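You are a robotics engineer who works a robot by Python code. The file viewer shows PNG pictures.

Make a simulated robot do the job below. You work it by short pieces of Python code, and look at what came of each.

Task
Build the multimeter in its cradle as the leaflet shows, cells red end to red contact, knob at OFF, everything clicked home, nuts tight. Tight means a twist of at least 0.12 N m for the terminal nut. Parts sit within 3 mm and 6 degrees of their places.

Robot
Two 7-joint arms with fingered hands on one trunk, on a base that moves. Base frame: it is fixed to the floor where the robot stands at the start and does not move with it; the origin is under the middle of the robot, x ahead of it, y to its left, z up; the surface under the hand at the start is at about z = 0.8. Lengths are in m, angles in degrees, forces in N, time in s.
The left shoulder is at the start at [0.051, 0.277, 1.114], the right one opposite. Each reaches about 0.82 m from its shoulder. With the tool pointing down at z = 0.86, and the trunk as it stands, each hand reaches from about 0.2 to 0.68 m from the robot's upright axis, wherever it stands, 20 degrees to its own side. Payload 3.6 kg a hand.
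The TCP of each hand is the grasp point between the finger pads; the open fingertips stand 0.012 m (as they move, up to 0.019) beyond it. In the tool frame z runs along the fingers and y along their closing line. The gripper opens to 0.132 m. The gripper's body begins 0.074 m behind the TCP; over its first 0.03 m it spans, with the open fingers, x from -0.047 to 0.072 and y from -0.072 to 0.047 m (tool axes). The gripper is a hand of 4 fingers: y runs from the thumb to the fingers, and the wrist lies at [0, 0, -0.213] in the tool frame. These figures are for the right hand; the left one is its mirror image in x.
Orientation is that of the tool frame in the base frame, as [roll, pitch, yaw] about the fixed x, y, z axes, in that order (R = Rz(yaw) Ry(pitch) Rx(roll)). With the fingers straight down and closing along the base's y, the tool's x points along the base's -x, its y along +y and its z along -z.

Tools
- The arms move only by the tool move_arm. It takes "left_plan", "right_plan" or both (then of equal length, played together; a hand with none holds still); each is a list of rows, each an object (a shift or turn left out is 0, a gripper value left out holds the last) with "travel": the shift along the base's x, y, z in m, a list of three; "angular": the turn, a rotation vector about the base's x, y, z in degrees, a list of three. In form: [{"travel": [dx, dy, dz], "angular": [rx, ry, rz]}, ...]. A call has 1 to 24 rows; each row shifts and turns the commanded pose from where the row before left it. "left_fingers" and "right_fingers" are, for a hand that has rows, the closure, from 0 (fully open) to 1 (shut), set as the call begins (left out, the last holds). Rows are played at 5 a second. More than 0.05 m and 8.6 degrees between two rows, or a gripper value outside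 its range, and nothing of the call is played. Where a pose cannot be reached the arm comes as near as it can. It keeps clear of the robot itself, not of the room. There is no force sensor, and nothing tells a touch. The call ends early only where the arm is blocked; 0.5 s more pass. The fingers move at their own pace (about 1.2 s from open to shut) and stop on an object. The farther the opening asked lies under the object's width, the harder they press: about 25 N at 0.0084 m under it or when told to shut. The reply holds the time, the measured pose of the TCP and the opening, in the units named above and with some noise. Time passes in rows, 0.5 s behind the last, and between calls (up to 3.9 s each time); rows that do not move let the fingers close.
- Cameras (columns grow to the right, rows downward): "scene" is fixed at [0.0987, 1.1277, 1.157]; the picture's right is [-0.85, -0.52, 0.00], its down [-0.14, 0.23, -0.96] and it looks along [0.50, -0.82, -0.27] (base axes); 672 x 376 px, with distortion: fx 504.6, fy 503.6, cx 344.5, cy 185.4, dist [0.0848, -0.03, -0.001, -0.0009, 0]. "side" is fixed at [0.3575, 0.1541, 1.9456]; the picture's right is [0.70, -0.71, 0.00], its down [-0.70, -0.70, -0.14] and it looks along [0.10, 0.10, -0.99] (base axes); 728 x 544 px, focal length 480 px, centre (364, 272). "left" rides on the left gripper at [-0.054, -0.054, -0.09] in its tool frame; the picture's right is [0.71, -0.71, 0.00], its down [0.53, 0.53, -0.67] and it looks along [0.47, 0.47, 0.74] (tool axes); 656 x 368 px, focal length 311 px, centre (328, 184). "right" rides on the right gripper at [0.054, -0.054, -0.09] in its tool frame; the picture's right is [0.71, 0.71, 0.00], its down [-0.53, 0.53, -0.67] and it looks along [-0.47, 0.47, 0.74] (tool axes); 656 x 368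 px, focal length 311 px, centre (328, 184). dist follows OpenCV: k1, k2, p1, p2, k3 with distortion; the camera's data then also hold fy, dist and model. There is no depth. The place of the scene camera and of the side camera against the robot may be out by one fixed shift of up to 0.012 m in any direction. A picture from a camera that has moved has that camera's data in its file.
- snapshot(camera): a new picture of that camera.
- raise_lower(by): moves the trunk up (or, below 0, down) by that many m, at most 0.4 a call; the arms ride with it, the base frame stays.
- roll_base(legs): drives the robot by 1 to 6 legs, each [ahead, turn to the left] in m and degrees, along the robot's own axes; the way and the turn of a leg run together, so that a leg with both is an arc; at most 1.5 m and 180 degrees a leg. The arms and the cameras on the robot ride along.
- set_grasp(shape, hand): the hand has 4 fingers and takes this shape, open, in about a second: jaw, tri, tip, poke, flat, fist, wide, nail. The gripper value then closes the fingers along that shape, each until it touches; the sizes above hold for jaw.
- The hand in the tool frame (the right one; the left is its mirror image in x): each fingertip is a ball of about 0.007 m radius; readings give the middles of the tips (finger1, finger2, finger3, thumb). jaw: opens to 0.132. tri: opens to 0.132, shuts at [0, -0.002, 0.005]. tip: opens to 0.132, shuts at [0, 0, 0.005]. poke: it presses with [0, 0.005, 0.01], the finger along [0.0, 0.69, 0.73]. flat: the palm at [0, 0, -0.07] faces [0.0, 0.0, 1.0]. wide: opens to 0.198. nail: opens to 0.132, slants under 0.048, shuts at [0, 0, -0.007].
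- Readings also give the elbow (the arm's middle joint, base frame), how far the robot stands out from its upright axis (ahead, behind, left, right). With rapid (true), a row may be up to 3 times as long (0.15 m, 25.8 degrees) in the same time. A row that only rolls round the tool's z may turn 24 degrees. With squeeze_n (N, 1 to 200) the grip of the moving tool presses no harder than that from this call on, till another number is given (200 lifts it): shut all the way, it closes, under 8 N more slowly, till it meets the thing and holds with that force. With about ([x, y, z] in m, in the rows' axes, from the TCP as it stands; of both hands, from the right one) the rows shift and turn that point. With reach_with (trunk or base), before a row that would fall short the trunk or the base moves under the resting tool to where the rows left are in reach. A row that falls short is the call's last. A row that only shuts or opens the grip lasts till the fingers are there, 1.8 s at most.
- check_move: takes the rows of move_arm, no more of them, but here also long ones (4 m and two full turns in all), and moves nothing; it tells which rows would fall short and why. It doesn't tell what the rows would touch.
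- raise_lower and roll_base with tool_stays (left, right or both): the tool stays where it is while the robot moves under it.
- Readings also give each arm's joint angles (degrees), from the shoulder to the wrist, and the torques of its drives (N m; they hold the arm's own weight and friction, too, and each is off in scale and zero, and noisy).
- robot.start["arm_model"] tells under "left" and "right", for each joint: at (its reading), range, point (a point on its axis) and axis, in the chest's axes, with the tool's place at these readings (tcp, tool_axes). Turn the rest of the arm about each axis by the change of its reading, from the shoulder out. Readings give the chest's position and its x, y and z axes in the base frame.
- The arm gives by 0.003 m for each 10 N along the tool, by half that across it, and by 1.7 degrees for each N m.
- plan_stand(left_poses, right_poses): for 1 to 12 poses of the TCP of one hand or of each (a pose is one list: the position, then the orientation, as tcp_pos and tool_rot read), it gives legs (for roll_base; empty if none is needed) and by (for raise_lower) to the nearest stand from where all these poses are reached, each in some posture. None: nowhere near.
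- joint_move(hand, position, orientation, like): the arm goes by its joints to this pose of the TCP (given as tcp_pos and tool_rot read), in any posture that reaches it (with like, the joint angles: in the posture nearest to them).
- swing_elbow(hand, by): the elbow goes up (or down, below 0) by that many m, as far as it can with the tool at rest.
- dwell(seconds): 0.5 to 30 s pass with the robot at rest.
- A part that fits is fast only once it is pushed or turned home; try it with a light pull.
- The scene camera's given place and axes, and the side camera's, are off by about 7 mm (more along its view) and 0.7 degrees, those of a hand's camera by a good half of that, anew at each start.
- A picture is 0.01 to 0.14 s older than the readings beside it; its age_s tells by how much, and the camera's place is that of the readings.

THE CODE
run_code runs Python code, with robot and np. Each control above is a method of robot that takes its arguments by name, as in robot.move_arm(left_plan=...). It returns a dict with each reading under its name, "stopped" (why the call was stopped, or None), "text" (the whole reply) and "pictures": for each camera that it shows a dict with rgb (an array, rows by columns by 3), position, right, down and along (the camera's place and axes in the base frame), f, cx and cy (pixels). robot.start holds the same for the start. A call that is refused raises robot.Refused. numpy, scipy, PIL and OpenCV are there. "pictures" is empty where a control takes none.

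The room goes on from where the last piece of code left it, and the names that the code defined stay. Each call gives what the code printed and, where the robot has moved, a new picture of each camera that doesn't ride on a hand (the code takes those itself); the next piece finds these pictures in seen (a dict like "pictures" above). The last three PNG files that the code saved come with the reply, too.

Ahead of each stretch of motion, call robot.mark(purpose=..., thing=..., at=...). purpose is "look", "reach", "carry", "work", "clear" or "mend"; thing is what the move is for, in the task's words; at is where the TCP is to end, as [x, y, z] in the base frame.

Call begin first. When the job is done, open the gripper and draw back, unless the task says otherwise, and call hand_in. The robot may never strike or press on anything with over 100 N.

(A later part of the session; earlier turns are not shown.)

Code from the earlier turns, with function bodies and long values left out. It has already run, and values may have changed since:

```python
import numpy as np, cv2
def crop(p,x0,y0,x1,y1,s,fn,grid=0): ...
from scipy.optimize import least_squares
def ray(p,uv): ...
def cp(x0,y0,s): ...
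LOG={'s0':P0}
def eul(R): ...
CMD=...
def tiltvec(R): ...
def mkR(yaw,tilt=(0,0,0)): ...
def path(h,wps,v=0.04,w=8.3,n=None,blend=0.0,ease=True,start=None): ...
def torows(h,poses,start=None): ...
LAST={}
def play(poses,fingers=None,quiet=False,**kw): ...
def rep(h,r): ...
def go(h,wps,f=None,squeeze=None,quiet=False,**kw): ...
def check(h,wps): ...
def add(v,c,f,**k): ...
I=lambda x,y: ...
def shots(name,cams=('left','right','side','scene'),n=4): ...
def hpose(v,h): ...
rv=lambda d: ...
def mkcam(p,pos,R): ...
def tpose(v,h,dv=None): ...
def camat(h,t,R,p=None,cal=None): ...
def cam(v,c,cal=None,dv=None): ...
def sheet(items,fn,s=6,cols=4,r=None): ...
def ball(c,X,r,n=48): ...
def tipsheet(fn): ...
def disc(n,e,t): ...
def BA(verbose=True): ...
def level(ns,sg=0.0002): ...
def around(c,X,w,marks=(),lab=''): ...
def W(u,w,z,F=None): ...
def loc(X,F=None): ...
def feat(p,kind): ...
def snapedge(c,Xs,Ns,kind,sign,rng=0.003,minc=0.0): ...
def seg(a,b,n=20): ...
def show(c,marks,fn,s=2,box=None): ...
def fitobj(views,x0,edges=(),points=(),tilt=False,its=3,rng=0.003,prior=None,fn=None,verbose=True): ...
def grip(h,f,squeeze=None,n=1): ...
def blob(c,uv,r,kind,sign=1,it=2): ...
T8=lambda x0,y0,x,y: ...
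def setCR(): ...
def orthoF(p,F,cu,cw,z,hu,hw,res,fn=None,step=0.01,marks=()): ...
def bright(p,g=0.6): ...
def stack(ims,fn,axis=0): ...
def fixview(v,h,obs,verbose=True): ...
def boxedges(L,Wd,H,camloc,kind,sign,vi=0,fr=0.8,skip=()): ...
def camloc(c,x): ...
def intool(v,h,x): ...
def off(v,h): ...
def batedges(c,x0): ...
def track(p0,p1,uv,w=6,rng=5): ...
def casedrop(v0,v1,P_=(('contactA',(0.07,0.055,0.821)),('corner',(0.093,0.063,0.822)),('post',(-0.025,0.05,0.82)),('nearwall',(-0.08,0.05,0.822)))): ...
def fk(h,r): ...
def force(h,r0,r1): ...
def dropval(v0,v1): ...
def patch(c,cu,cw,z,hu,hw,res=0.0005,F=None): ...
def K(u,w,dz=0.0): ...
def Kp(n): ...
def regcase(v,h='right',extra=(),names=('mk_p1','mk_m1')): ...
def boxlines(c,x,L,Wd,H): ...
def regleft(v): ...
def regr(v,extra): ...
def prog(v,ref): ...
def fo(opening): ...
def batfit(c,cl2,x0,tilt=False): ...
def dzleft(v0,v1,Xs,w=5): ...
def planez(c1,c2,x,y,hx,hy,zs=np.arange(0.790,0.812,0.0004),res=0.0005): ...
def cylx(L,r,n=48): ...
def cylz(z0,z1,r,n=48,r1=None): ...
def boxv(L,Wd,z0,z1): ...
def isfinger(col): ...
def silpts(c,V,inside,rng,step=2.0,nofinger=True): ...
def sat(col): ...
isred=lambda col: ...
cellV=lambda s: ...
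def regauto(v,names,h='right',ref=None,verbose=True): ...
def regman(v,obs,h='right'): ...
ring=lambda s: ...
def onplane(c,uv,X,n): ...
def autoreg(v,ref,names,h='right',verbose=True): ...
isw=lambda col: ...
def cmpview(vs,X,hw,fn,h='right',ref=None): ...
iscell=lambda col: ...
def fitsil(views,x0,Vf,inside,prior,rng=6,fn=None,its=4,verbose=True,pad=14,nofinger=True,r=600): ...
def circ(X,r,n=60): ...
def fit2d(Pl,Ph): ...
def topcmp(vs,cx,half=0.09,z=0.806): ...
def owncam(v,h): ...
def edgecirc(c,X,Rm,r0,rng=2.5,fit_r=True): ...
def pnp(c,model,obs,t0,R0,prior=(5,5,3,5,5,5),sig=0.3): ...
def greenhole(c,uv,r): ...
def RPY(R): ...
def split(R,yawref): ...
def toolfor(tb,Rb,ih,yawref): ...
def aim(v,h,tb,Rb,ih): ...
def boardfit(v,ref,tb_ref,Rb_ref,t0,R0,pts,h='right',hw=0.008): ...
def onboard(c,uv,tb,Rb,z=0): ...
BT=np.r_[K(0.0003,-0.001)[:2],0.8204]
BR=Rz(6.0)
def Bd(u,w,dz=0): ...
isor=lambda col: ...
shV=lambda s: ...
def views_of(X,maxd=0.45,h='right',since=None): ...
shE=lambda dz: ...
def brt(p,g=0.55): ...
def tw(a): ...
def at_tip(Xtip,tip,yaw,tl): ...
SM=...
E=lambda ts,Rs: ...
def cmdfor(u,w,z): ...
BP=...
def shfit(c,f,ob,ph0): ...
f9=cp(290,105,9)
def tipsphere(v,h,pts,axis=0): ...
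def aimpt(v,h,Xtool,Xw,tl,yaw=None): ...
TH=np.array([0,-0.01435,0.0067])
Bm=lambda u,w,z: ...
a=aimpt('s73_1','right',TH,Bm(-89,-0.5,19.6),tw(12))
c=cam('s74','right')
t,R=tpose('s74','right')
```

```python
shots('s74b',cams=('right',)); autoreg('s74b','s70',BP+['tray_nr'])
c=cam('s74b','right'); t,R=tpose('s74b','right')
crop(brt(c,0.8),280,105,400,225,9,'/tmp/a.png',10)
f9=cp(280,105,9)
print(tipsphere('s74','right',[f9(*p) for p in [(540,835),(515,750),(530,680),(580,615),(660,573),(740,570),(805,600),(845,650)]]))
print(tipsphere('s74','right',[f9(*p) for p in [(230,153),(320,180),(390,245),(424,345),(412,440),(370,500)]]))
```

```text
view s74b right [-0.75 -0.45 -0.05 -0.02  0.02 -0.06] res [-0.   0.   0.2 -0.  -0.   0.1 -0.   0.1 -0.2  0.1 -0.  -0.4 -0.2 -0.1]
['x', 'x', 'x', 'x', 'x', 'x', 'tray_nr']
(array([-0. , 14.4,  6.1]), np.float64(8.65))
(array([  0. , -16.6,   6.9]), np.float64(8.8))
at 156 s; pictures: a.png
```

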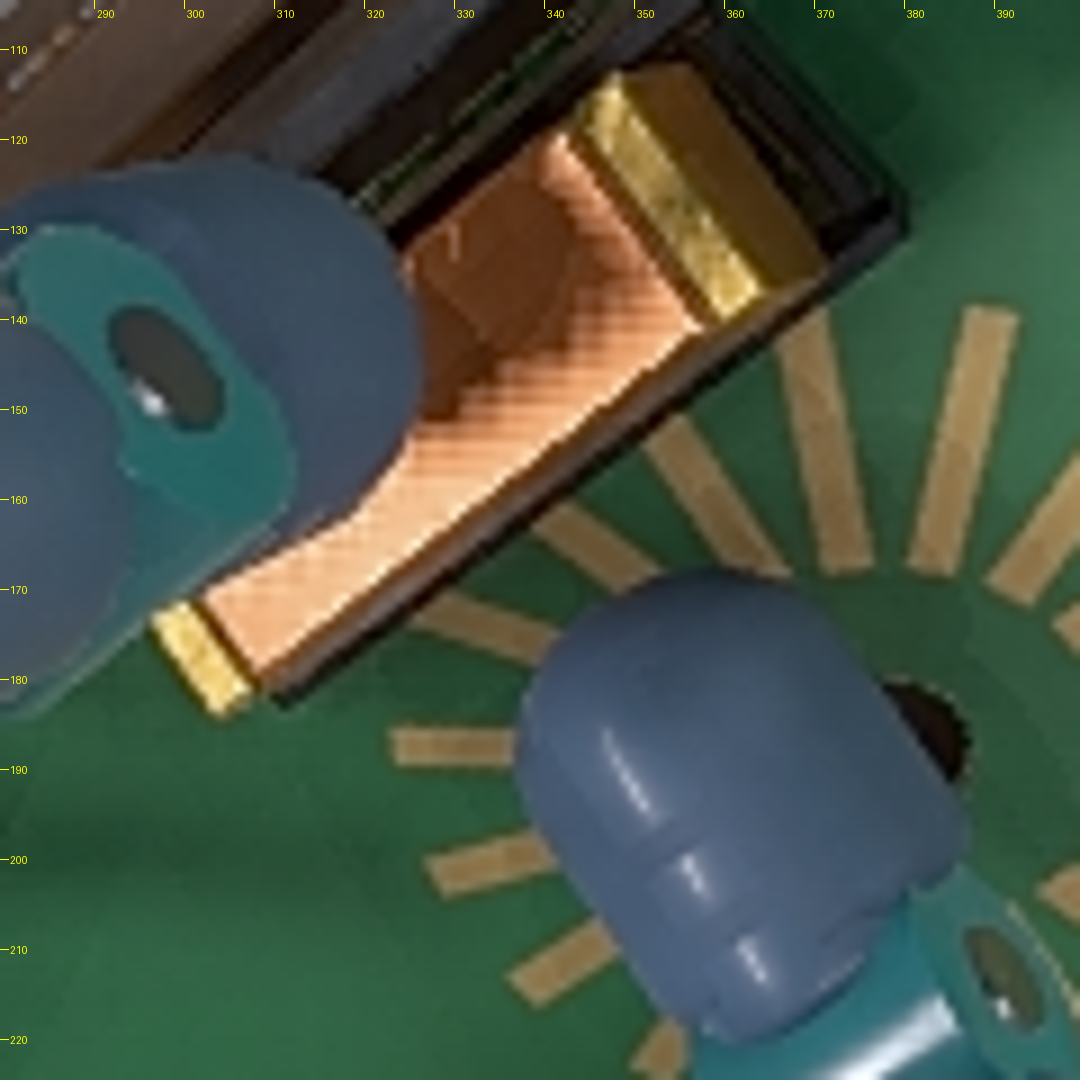

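```python
TH=np.array([0,-0.0166,0.0069]); V='s74b'
wp=[aimpt(V,'right',TH,Bm(*q),tw(k)) for q,k in(((-88.6,-.8,18.6),12),((-88.8,-.8,16.2),12),((-91.8,-.8,15.6),11))]
r0=LAST['r']
go('right',wp,v=0.0022,blend=0.0008); print(force('right',r0,LAST['r']))
shots('s75',cams=('right',)); autoreg('s75','s70',BP+['tray_nr'])
c=cam('s75','right'); t,R=tpose('s75','right'); print(off('s75','right'),np.round(BR.T@(t+R@TH-BT)*1e3,1))
crop(brt(c,0.8),280,105,400,225,9,'/tmp/a.png',10)
```

```text
t 157.3 right cmd [0.3895 0.2209 0.8408] 96.0 read-cmd mm [-1. -2. -1.] rot [-169.0, 0.3, 96.3] open 0.0126 q [69.1, 28.6, -74.9, 109.7, 81.8, -87.3, 102.6]
(np.float64(1.7), array([-0.6,  3.6, -0.5]), array([-0.98,  1.84, -0.15,  0.53, -0.07, -0.01, -0.01]), array([ 0.27, -0.02,  0.29,  0.1 ,  0.04,  0.01, -0.  ]))
view s75 right [ 0.04 -0.55  0.22 -0.05  0.02 -0.05] res [ 0.1  0.1 -0.   0.  -0.   0.1 -0.   0.1  0.1 -0.4 -0.3  0. ]
['x', 'x', 'x', 'x', 'x', 'tray_nr']
[-0.0015 -0.0019 -0.0007] [-92.2  -0.7  16.1]
at 157 s; pictures: scene, side, a.png
```

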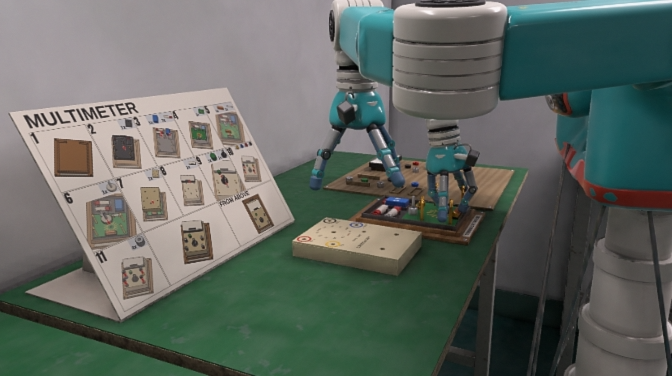

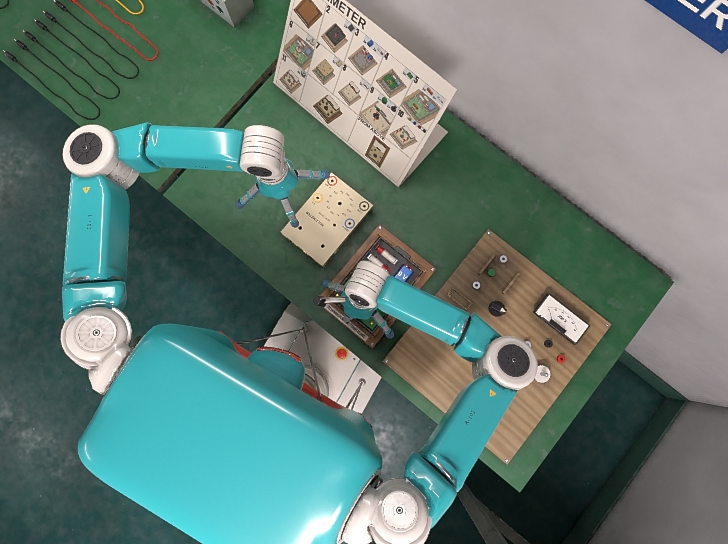

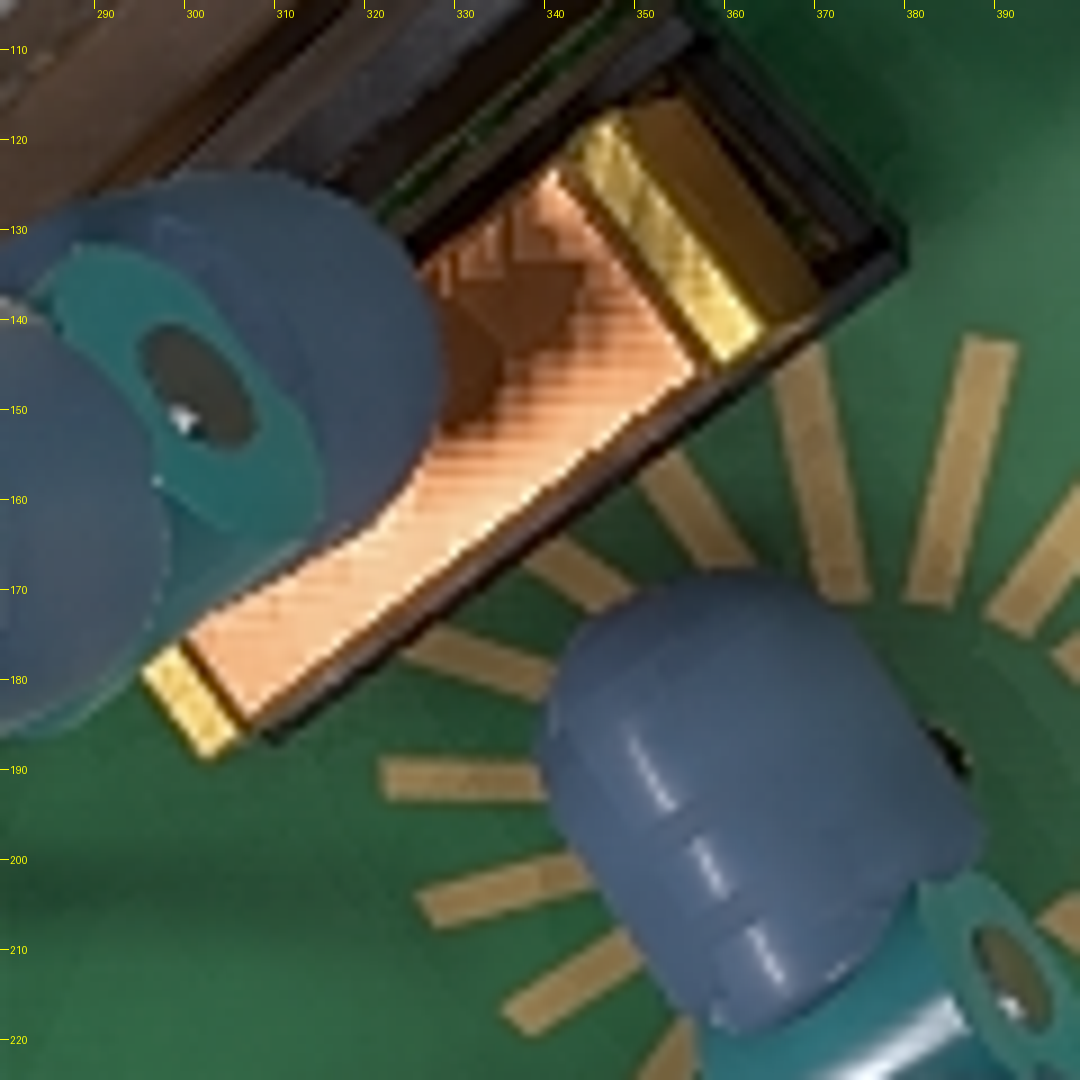

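```python
p0=CMD['right'][0].copy(); tl=tw(11)
go('right',[(p0+BR@[-0.0002,0,-0.0016],96,tl),(p0+BR@[-0.0022,0,-0.0022],96,tl)],v=0.0015); print(force('right',r0,LAST['r']))
TH=np.array([0,-0.0131,0.005])
def look(v):
    global c,t,R
    shots(v,cams=('right',)); autoreg(v,'s70',BP+['tray_nr'],verbose=False)
    c=cam(v,'right'); t,R=tpose(v,'right'); print(off(v,'right'),np.round(BR.T@(t+R@TH-BT)*1e3,1))
    crop(brt(c,0.8),280,105,400,225,9,'/tmp/a.png',10)
look('s76')
```

```text
t 158.2 right cmd [0.3874 0.2206 0.8386] 96.0 read-cmd mm [-1.9 -1.1 -0.8] rot [-169.0, 0.3, 96.3] open 0.0126 q [68.9, 28.3, -75.1, 109.8, 81.5, -87.2, 102.9]
(np.float64(2.5), array([-1. ,  3.1,  0.6]), array([-0.99,  1.87, -0.46,  0.3 , -0.2 ,  0.11,  0.03]), array([ 0.27, -0.02,  0.29,  0.1 ,  0.04,  0.01, -0.  ]))
[-0.0018 -0.0012  0.    ] [-90.8   0.1  15.8]
at 158 s; pictures: scene, side, a.png
```

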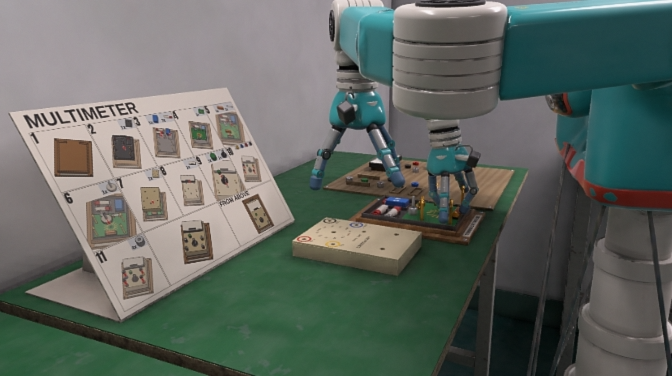

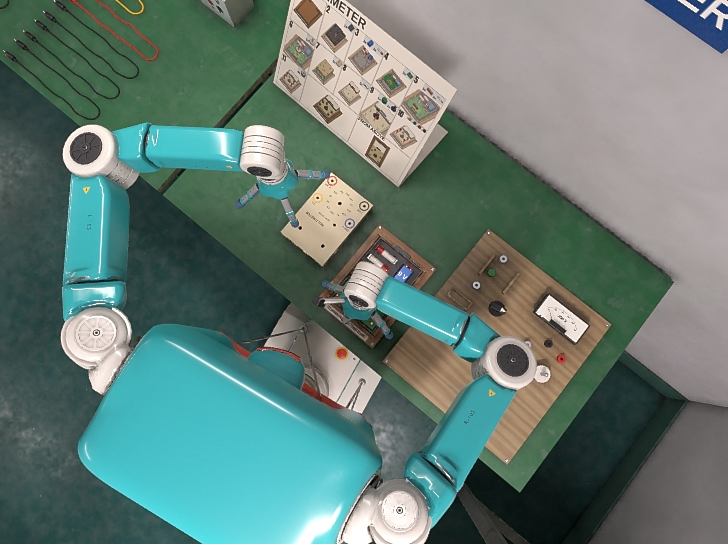

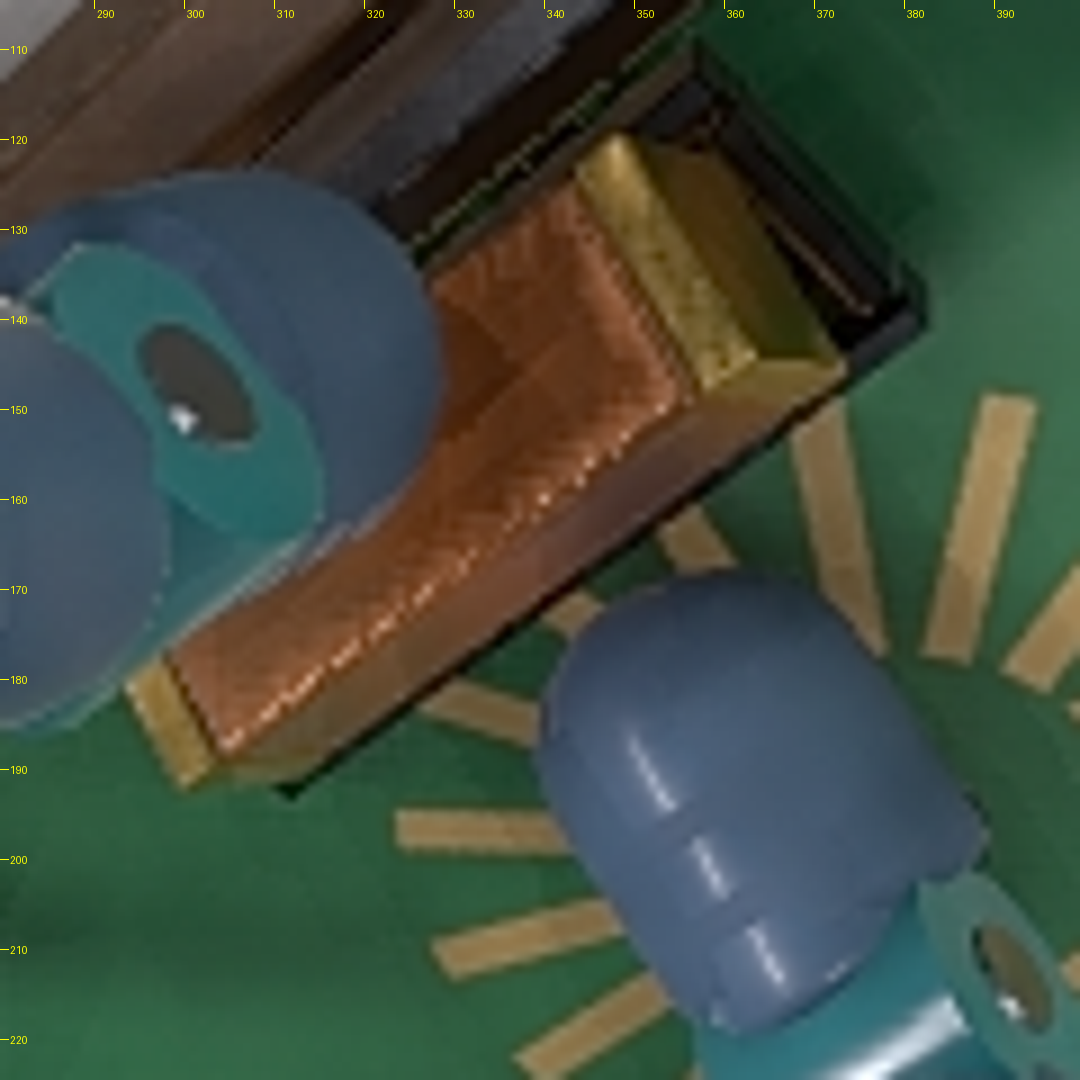

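```python
ts,Rs=shfit(c,f9,{'Al':(622,132),'Bl':(757,358),'Tl':(848,367),'Ll':(715,153),'Br':(183,790),'Tr':(283,778)},50)
r1=LAST['r']
a=aimpt('s76','right',TH,Bm(-91.0,-0.4,12.8),tw(7))
go('right',[a],v=0.0012); print(force('right',r0,LAST['r']))
look('s77')
```

```text
pnp d [-4.49 -0.91  0.62 -1.53  4.58 -0.87] sd [0.25 0.23 0.56 0.53 0.64 0.3 ] res [-0.1  0.   0.3 -0.1 -0.2 -0.1  0.1  0.4 -0.7  0.3  0.6 -0.4]
[-1.86 54.7  -2.34]
{'Al': [-89.2, 17.7, 7.4], 'Bl': [-79.6, 17.7, 14.1], 'Tl': [-73.9, 17.4, 6.0], 'Ll': [-83.4, 17.4, -0.8], 'Ar': [-89.7, -18.3, 8.0], 'Br': [-80.2, -18.3, 14.8], 'Tr': [-74.4, -18.6, 6.6], 'Lr': [-83.9, -18.5, -0.1]}
t 159.0 right cmd [0.387  0.2201 0.8365] 96.0 read-cmd mm [-1.  -1.5  0.4] rot [-172.9, 0.1, 96.3] open 0.0125 q [69.3, 28.3, -76.4, 112.5, 77.3, -87.1, 106.0]
(np.float64(3.9), array([-0.3,  3.4,  1.7]), array([-1.23,  1.58, -1.14,  0.42, -0.12,  0.09,  0.1 ]), array([ 0.27, -0.02,  0.29,  0.1 ,  0.02,  0.01, -0.  ]))
[-0.0022 -0.001  -0.0003] [-91.3  -0.3  12.5]
at 159 s; pictures: scene, side, a.png
```

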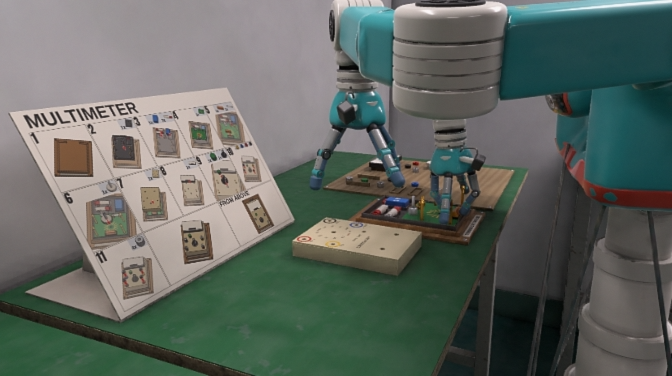

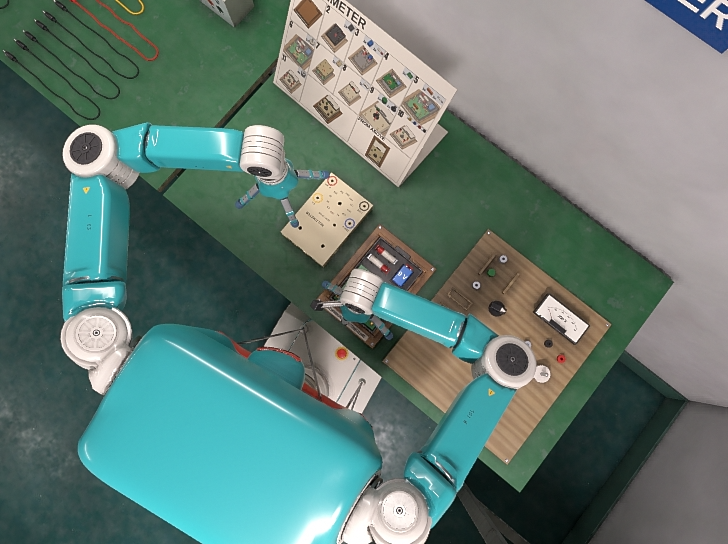

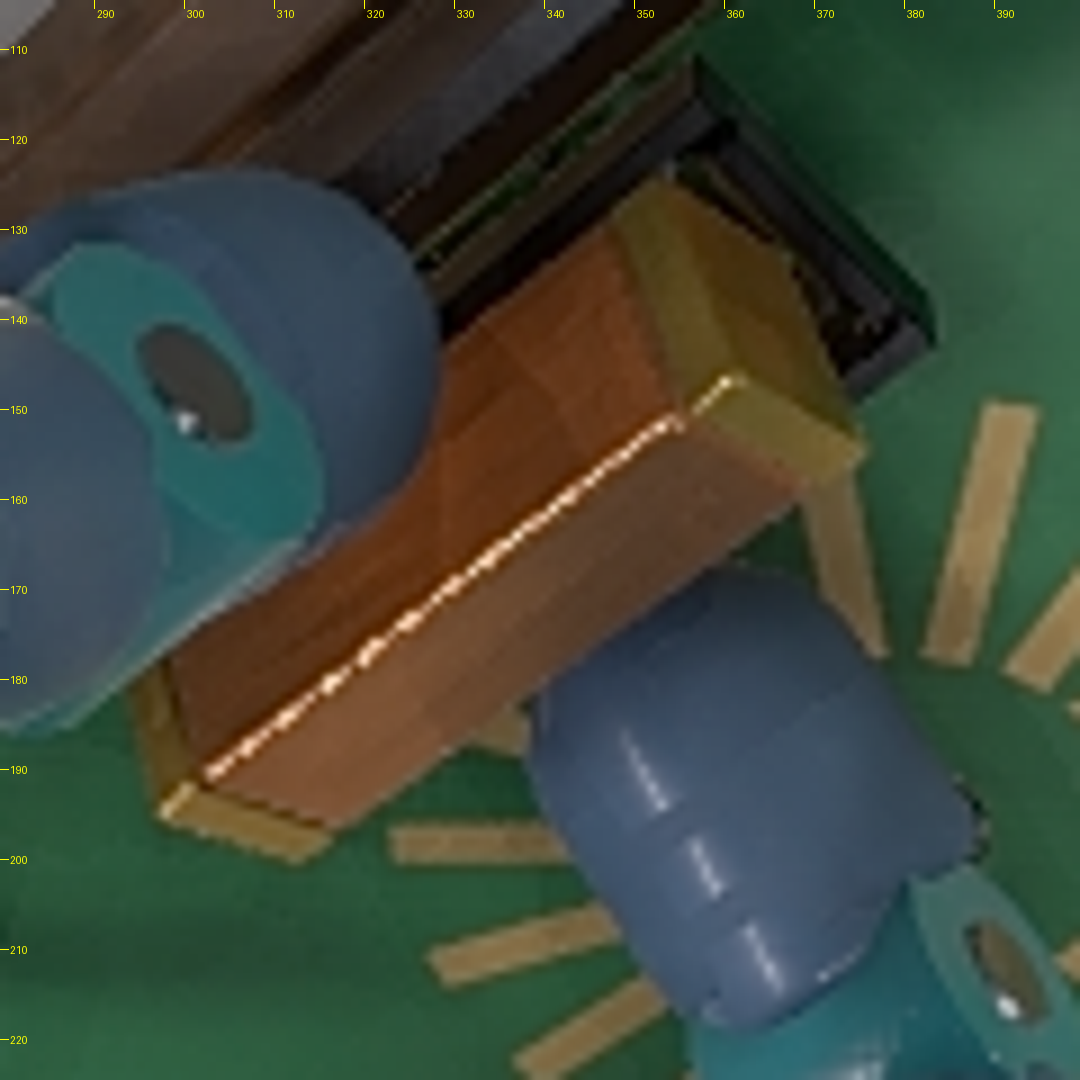

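```python
ts,Rs=shfit(c,f9,{'Al':(668,178),'Bl':(743,377),'Tl':(868,448),'Ll':(785,257),'Br':(158,815),'Tr':(297,865)},20)
print(tipsphere('s77','right',[f9(*p) for p in [(550,835),(527,760),(540,690),(590,625),(670,573),(750,567),(815,600),(860,655)]]))
print(tipsphere('s77','right',[f9(*p) for p in [(240,168),(335,195),(405,260),(442,360),(428,455),(385,515)]]))
print([np.round(BR.T@(t+R@np.array(k)-BT)*1e3,1) for k in LAST['r']['right_fingertips']])
```

```text
pnp d [-0.01 -1.18 -1.86 -1.75  8.48 -0.75] sd [0.26 0.23 0.46 0.5  0.63 0.32] res [-1.  -0.4  0.2 -0.2  0.4  0.6 -0.1  0.4 -0.1  0.1  0.2 -0.4]
[-1.03 28.61 -1.18]
{'Al': [-86.3, 16.9, 3.2], 'Bl': [-80.7, 17.0, 13.5], 'Tl': [-71.9, 16.8, 8.7], 'Ll': [-77.5, 16.7, -1.5], 'Ar': [-86.7, -19.1, 3.8], 'Br': [-81.1, -19.0, 14.1], 'Tr': [-72.4, -19.2, 9.3], 'Lr': [-78.0, -19.3, -1.0]}
(array([ 0. , 15.5,  6.8]), np.float64(8.75))
(array([  0. , -15.6,   6.8]), np.float64(8.79))
[array([-78. ,  90.3,  19.1]), array([-65.9,  -0.3,   9.4]), array([-75.8, -96.4,  26.1]), array([-91. ,  -0.5,  12.8])]
at 159 s; pictures: none, as the robot has not moved
```

```python
a=aimpt('s77','right',TH,Bm(-90.8,-0.4,11.2),tw(-4))
go('right',[a],v=0.0015,w=4); print(force('right',r0,LAST['r']))
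look('s78')
```

```text
t 160.3 right cmd [0.3867 0.2199 0.8378] 96.0 read-cmd mm [-0.8 -2.8 -1.4] rot [175.9, 0.0, 96.1] open 0.0124 q [71.3, 26.7, -80.2, 118.8, 66.7, -90.0, 115.6]
(np.float64(4.0), array([-0.4,  3. ,  2. ]), array([-1.62,  1.6 , -0.85,  0.45, -0.33,  0.02,  0.07]), array([ 0.27, -0.01,  0.28,  0.09, -0.01, -0.01,  0.  ]))
[-0.003  -0.0019 -0.0011] [-91.7  -1.1  10.4]
at 160 s; pictures: scene, side, a.png
```

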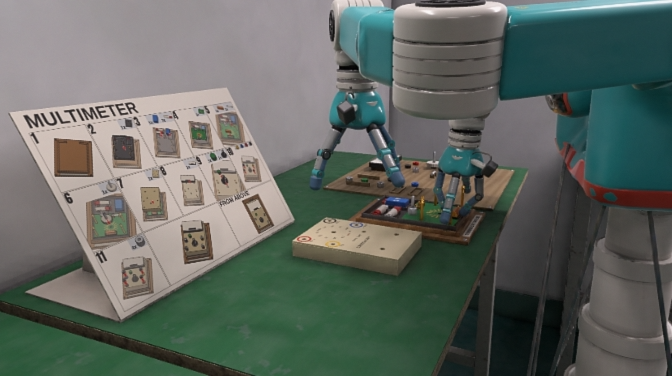

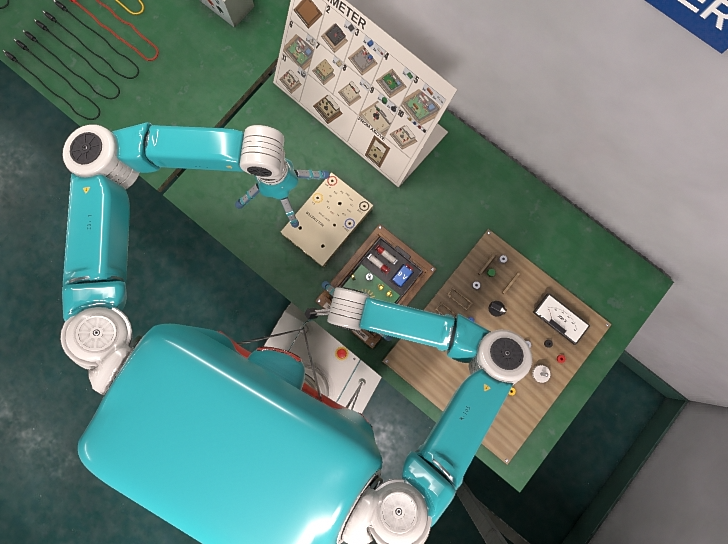

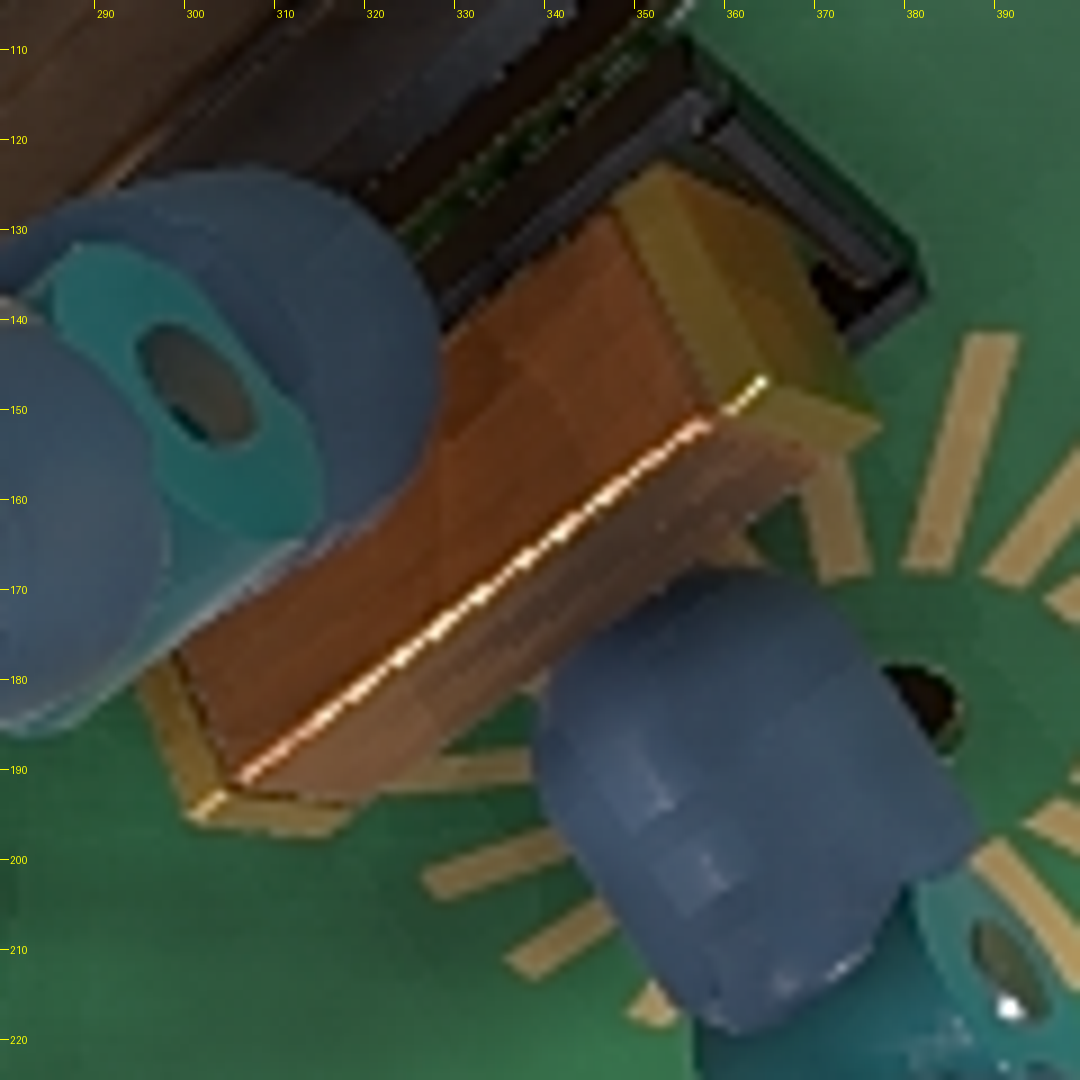

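```python
ts,Rs=shfit(c,f9,{'Al':(668,162),'Bl':(772,378),'Tl':(884,424),'Ll':(778,212),'Br':(183,818),'Tr':(330,838)},20)
for lab,u,z in(('near-left top',(700,88),.0043),('far-left top',(930,293),.0043)): print(lab,np.round(onboard(c,f9(*u),BT,BR,z)*1e3,1))
print([np.round(BR.T@(t+R@np.array(k)-BT)*1e3,1) for k in LAST['r']['right_fingertips']])
```

```text
pnp d [ 0.08 -0.69 -1.25 -0.3   6.76  0.18] sd [0.4  0.24 0.49 0.46 0.63 0.42] res [-0.9 -0.3 -0.  -0.   0.5 -0.   0.2  0.6  0.5  0.2 -0.7 -0.3]
[ 0.47 26.75  0.37]
{'Al': [-86.5, 17.3, 4.1], 'Bl': [-81.2, 17.2, 14.6], 'Tl': [-72.3, 17.3, 10.1], 'Ll': [-77.6, 17.3, -0.4], 'Ar': [-86.4, -18.7, 3.9], 'Br': [-81.1, -18.8, 14.3], 'Tr': [-72.2, -18.7, 9.8], 'Lr': [-77.5, -18.7, -0.6]}
near-left top [-88.   20.8   4.3]
far-left top [-72.5  21.    4.3]
[array([-79.4,  89.4,  19.7]), array([-66.2,  -1.3,  12.3]), array([-79.7, -97.3,  26.6]), array([-91.5,  -1.3,  10.8])]
at 160 s; pictures: none, as the robot has not moved
```

```python
V='s78'
wp=[aimpt(V,'right',TH,Bm(*q),tw(k)) for q,k in(((-91,-.8,20),-2),((-87,-.8,24.5),0),((-82.3,-.8,24.5),0))]
ps=path('right',wp,v=0.007,blend=0.003)
wp2=[aimpt(V,'right',TH,Bm(*q),tw(0)) for q in((-82.3,-.8,21.3),(-83.2,-.8,20),(-84.0,-.8,17.3))]
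ps+=path('right',wp2,v=0.0018,blend=0.0008,start=list(ps[-1]))
play({'right':ps}); print(force('right',r0,LAST['r']))
look('s79')
```

```text
t 162.7 right cmd [0.3947 0.2211 0.8438] 96.0 read-cmd mm [-2.  -1.8  3.5] rot [-179.8, -0.2, 96.2] open 0.0121 q [71.3, 28.2, -77.1, 116.1, 72.3, -89.1, 110.6]
(np.float64(11.7), array([-1.9,  2.8, 10.5]), array([-2.61,  1.9 , -4.06, -0.66, -0.61,  0.16,  0.04]), array([ 0.28, -0.  ,  0.29,  0.09,  0.  ,  0.  , -0.  ]))
[-0.0033 -0.0015  0.0034] [-84.2  -0.4  21.8]
at 163 s; pictures: scene, side, a.png
```

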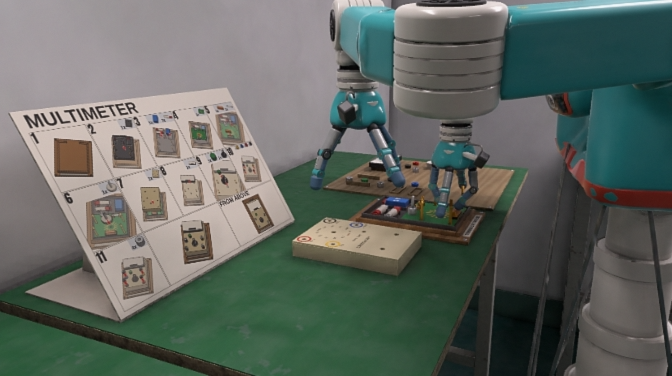

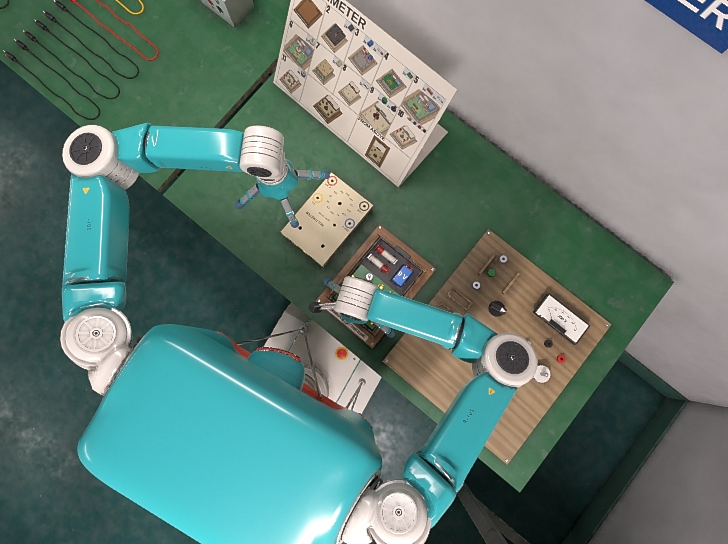

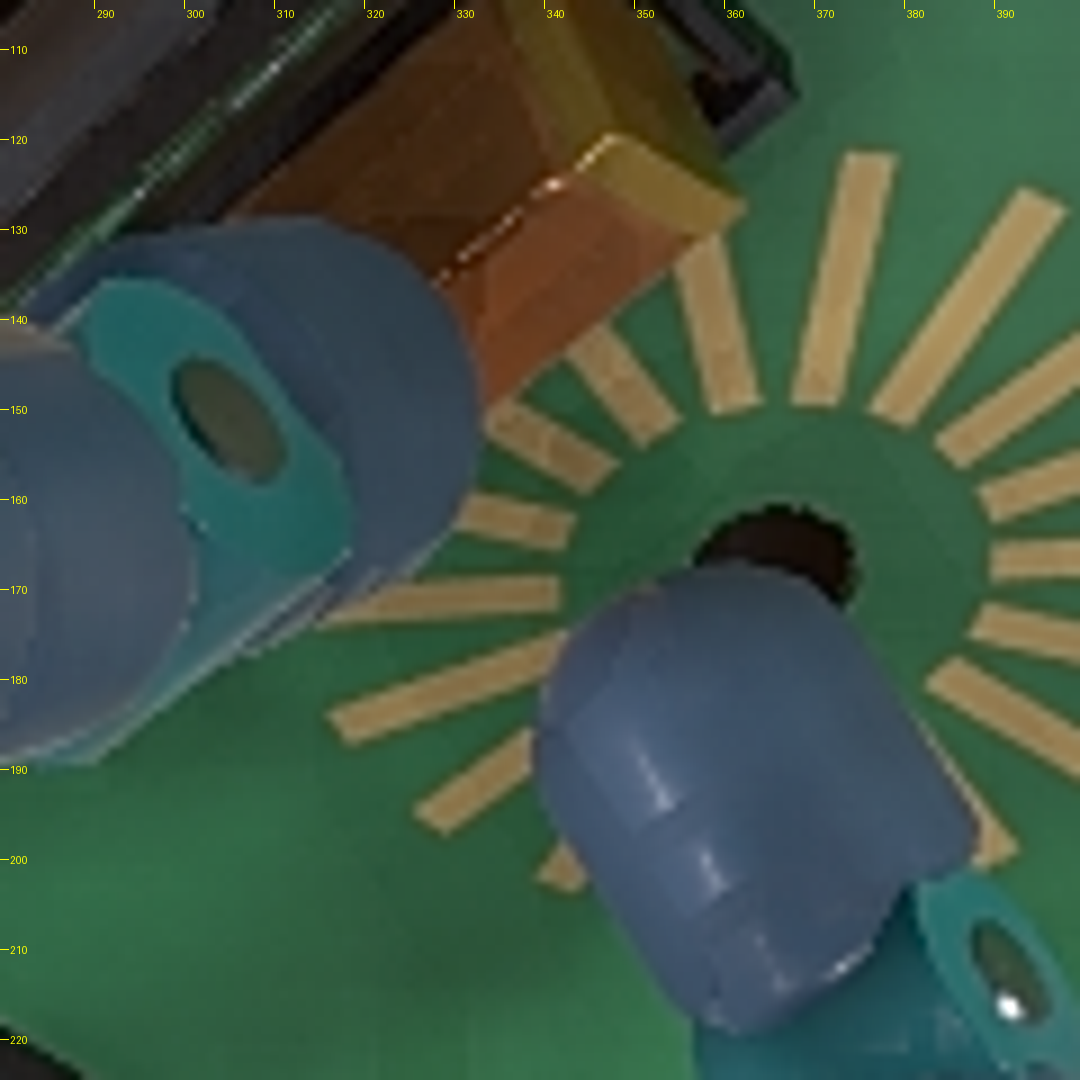

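```python
crop(brt(c,0.6),265,70,385,190,9,'/tmp/a.png',10)
```

```text
at 163 s; pictures: a.png
```

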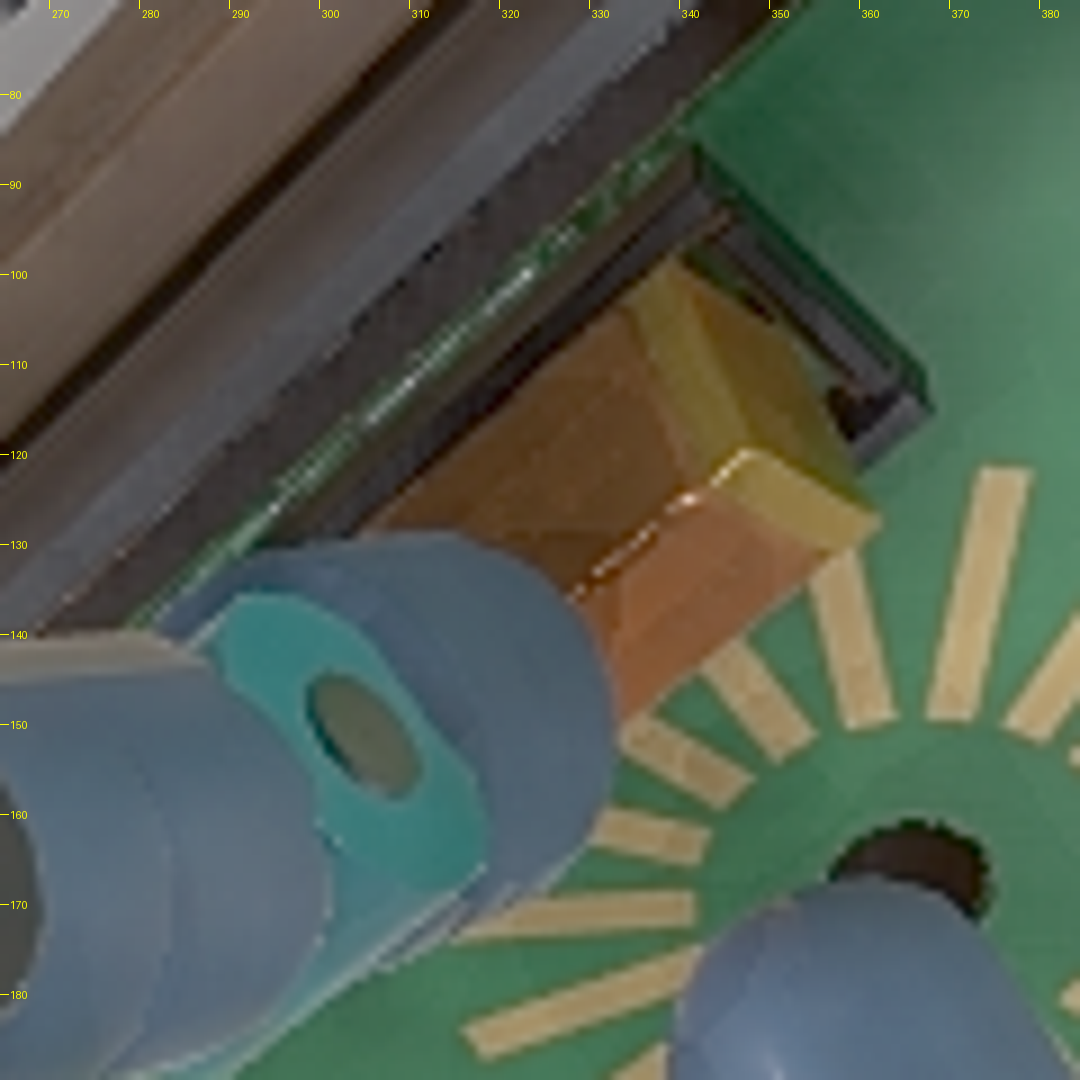

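```python
g9=cp(265,70,9)
Xm={n:SM[n] for n in SM}
ob={'Al':(675,258),'Bl':(753,450),'Tl':(882,520),'Ll':(790,338)}
ts,Rs=pnp(c,SM,{n:g9(*u) for n,u in ob.items()},Bd(-.0815,-.0007,.0022),BR@rv([0,25,0]),prior=(3,1,1,1,20,1))
print(RPY(BR.T@Rs),{n:np.round(BR.T@(ts+Rs@SM[n]-BT)*1e3,1).tolist() for n in ob})
for lab,u,z in(('near-left top outer',(700,182),.0043),('near-left top inner',(712,195),.0043),('far-left top',(935,408),.0043),('near-left bottom outer',(697,143),0)): print(lab,np.round(onboard(c,g9(*u),BT,BR,z)*1e3,1))
print(tipsphere('s79','right',[g9(*p) for p in [(420,530),(510,552),(580,615),(617,710),(608,800),(565,870)]]))
```

```text
pnp d [-0.21 -0.15 -1.27  0.1   1.61 -0.21] sd [0.49 0.26 0.98 0.58 0.69 0.68] res [-0.9 -0.2  0.3 -0.1 -0.   0.3  0.3 -0. ]
[ 0.3  26.59 -0.08] {'Al': [-86.1, 17.2, 3.2], 'Bl': [-80.9, 17.1, 13.7], 'Tl': [-72.0, 17.1, 9.2], 'Ll': [-77.2, 17.2, -1.2]}
near-left top outer [-88.1  20.9   4.3]
near-left top inner [-87.2  20.9   4.3]
far-left top [-72.3  21.2   4.3]
near-left bottom outer [-87.9  20.9   0. ]
(array([  0. , -12.9,   6.3]), np.float64(8.75))
at 163 s; pictures: none, as the robot has not moved
```

```python
V='s78'
wp=[aimpt(V,'right',TH,Bm(*q),tw(0)) for q in((-84.5,-.8,24),(-90.5,-.8,22),(-90.8,-.8,15.5))]
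go('right',wp,v=0.006,blend=0.002); print(force('right',r0,LAST['r']))
look('s80')
print(tipsphere('s80','right',[f9(*p) for p in [(240,168),(335,195),(405,260),(442,360),(428,455),(385,515)]]))
```

```text
t 163.8 right cmd [0.3879 0.2204 0.842 ] 96.0 read-cmd mm [-0.8 -2.2 -1. ] rot [180.0, 0.0, 96.1] open 0.0126 q [71.8, 27.9, -78.5, 116.9, 71.8, -88.4, 112.3]
(np.float64(2.9), array([-0.6,  0.9,  2.5]), array([-1.16,  0.86, -0.51, -0.09, -0.2 ,  0.15, -0.03]), array([ 0.27, -0.  ,  0.28,  0.09, -0.  ,  0.  ,  0.  ]))
[-0.0024 -0.002  -0.0012] [-90.1  -1.   15.4]
(array([  0. , -15.6,   6.8]), np.float64(8.79))
at 164 s; pictures: scene, side, a.png
```

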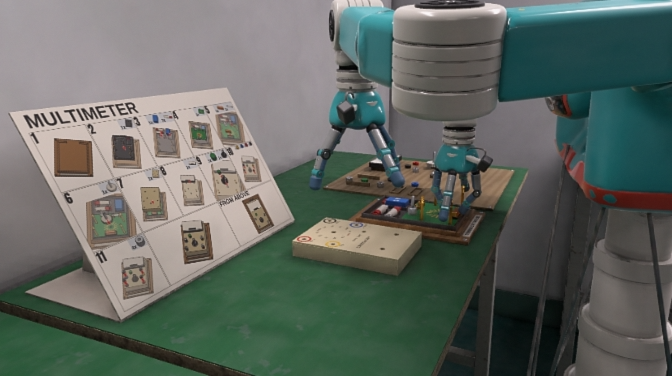

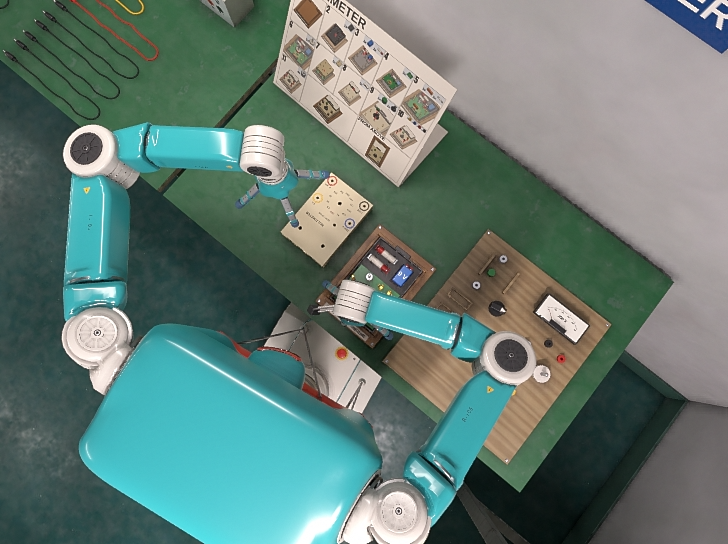

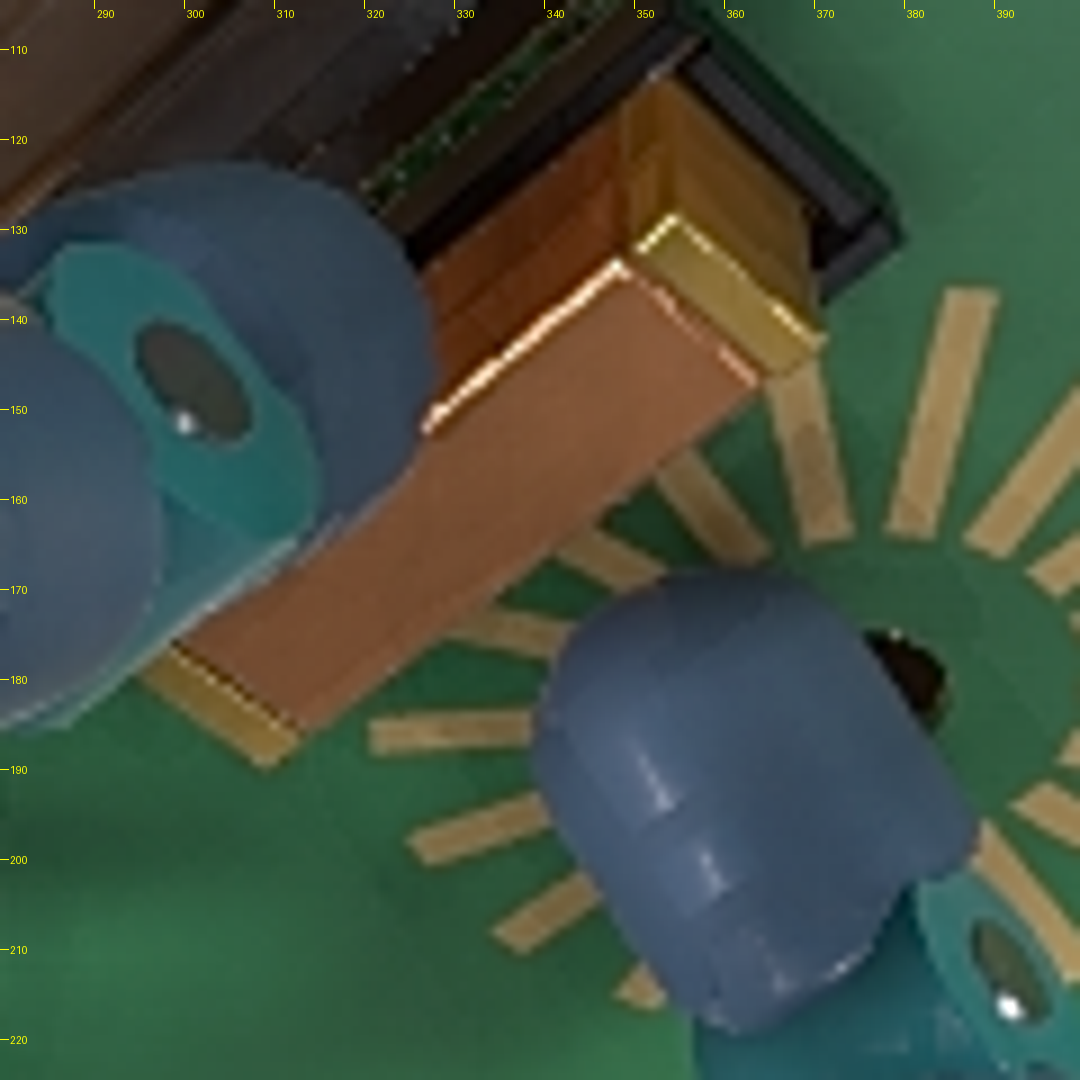

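```python
ob={'Bl':(677,213),'Tl':(828,340),'Tr':(267,768)}
for z in(.0117,.013,.0145): print(z,[np.round(onboard(c,f9(*u),BT,BR,z)*1e3,1) for u in ob.values()])
print('far-left top',np.round(onboard(c,f9(905,240),BT,BR,.0043)*1e3,1))
```

```text
0.0117 [array([-84.4,  17.2,  11.7]), array([-74.9,  17.6,  11.7]), array([-74.8, -18.4,  11.7])]
0.013 [array([-85.1,  17.7,  13. ]), array([-75.7,  18.1,  13. ]), array([-75.6, -17.5,  13. ])]
0.0145 [array([-85.8,  18.2,  14.5]), array([-76.6,  18.6,  14.5]), array([-76.5, -16.4,  14.5])]
far-left top [-72.2  21.    4.3]
at 164 s; pictures: none, as the robot has not moved
```

```python
V='s80'
robot.mark(purpose='work',thing='shunt',at=aimpt(V,'right',TH,Bm(-81.5,-.4,12),tw(0))[0].tolist())
r0=LAST['r']
ps=path('right',[aimpt(V,'right',TH,Bm(*q),tw(0)) for q in((-89,-.4,20.5),(-81.5,-.4,21.5))],v=0.006,blend=0.002)
ps+=path('right',[aimpt(V,'right',TH,Bm(-81.5,-.4,10.5),tw(0))],v=0.004,start=list(ps[-1]))
play({'right':ps}); print(force('right',r0,LAST['r']))
look('s81'); crop(brt(c,0.6),265,70,385,190,9,'/tmp/a.png',10)
```

```text
t 165.5 right cmd [0.3965 0.2218 0.8371] 96.0 read-cmd mm [-3.2 -0.9  2.7] rot [-179.7, -0.3, 96.2] open 0.0133 q [71.6, 28.2, -78.2, 115.5, 72.1, -87.8, 110.5]
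(np.float64(7.9), array([-4.8,  1.7,  8.4]), array([-0.97,  2.29, -3.09, -1.84, -1.01, -0.47,  0.04]), array([ 0.28, -0.  ,  0.29,  0.09,  0.  ,  0.  , -0.  ]))
[-0.0051 -0.0016  0.0027] [-84.2   0.3  14.4]
at 166 s; pictures: scene, side, a.png
```

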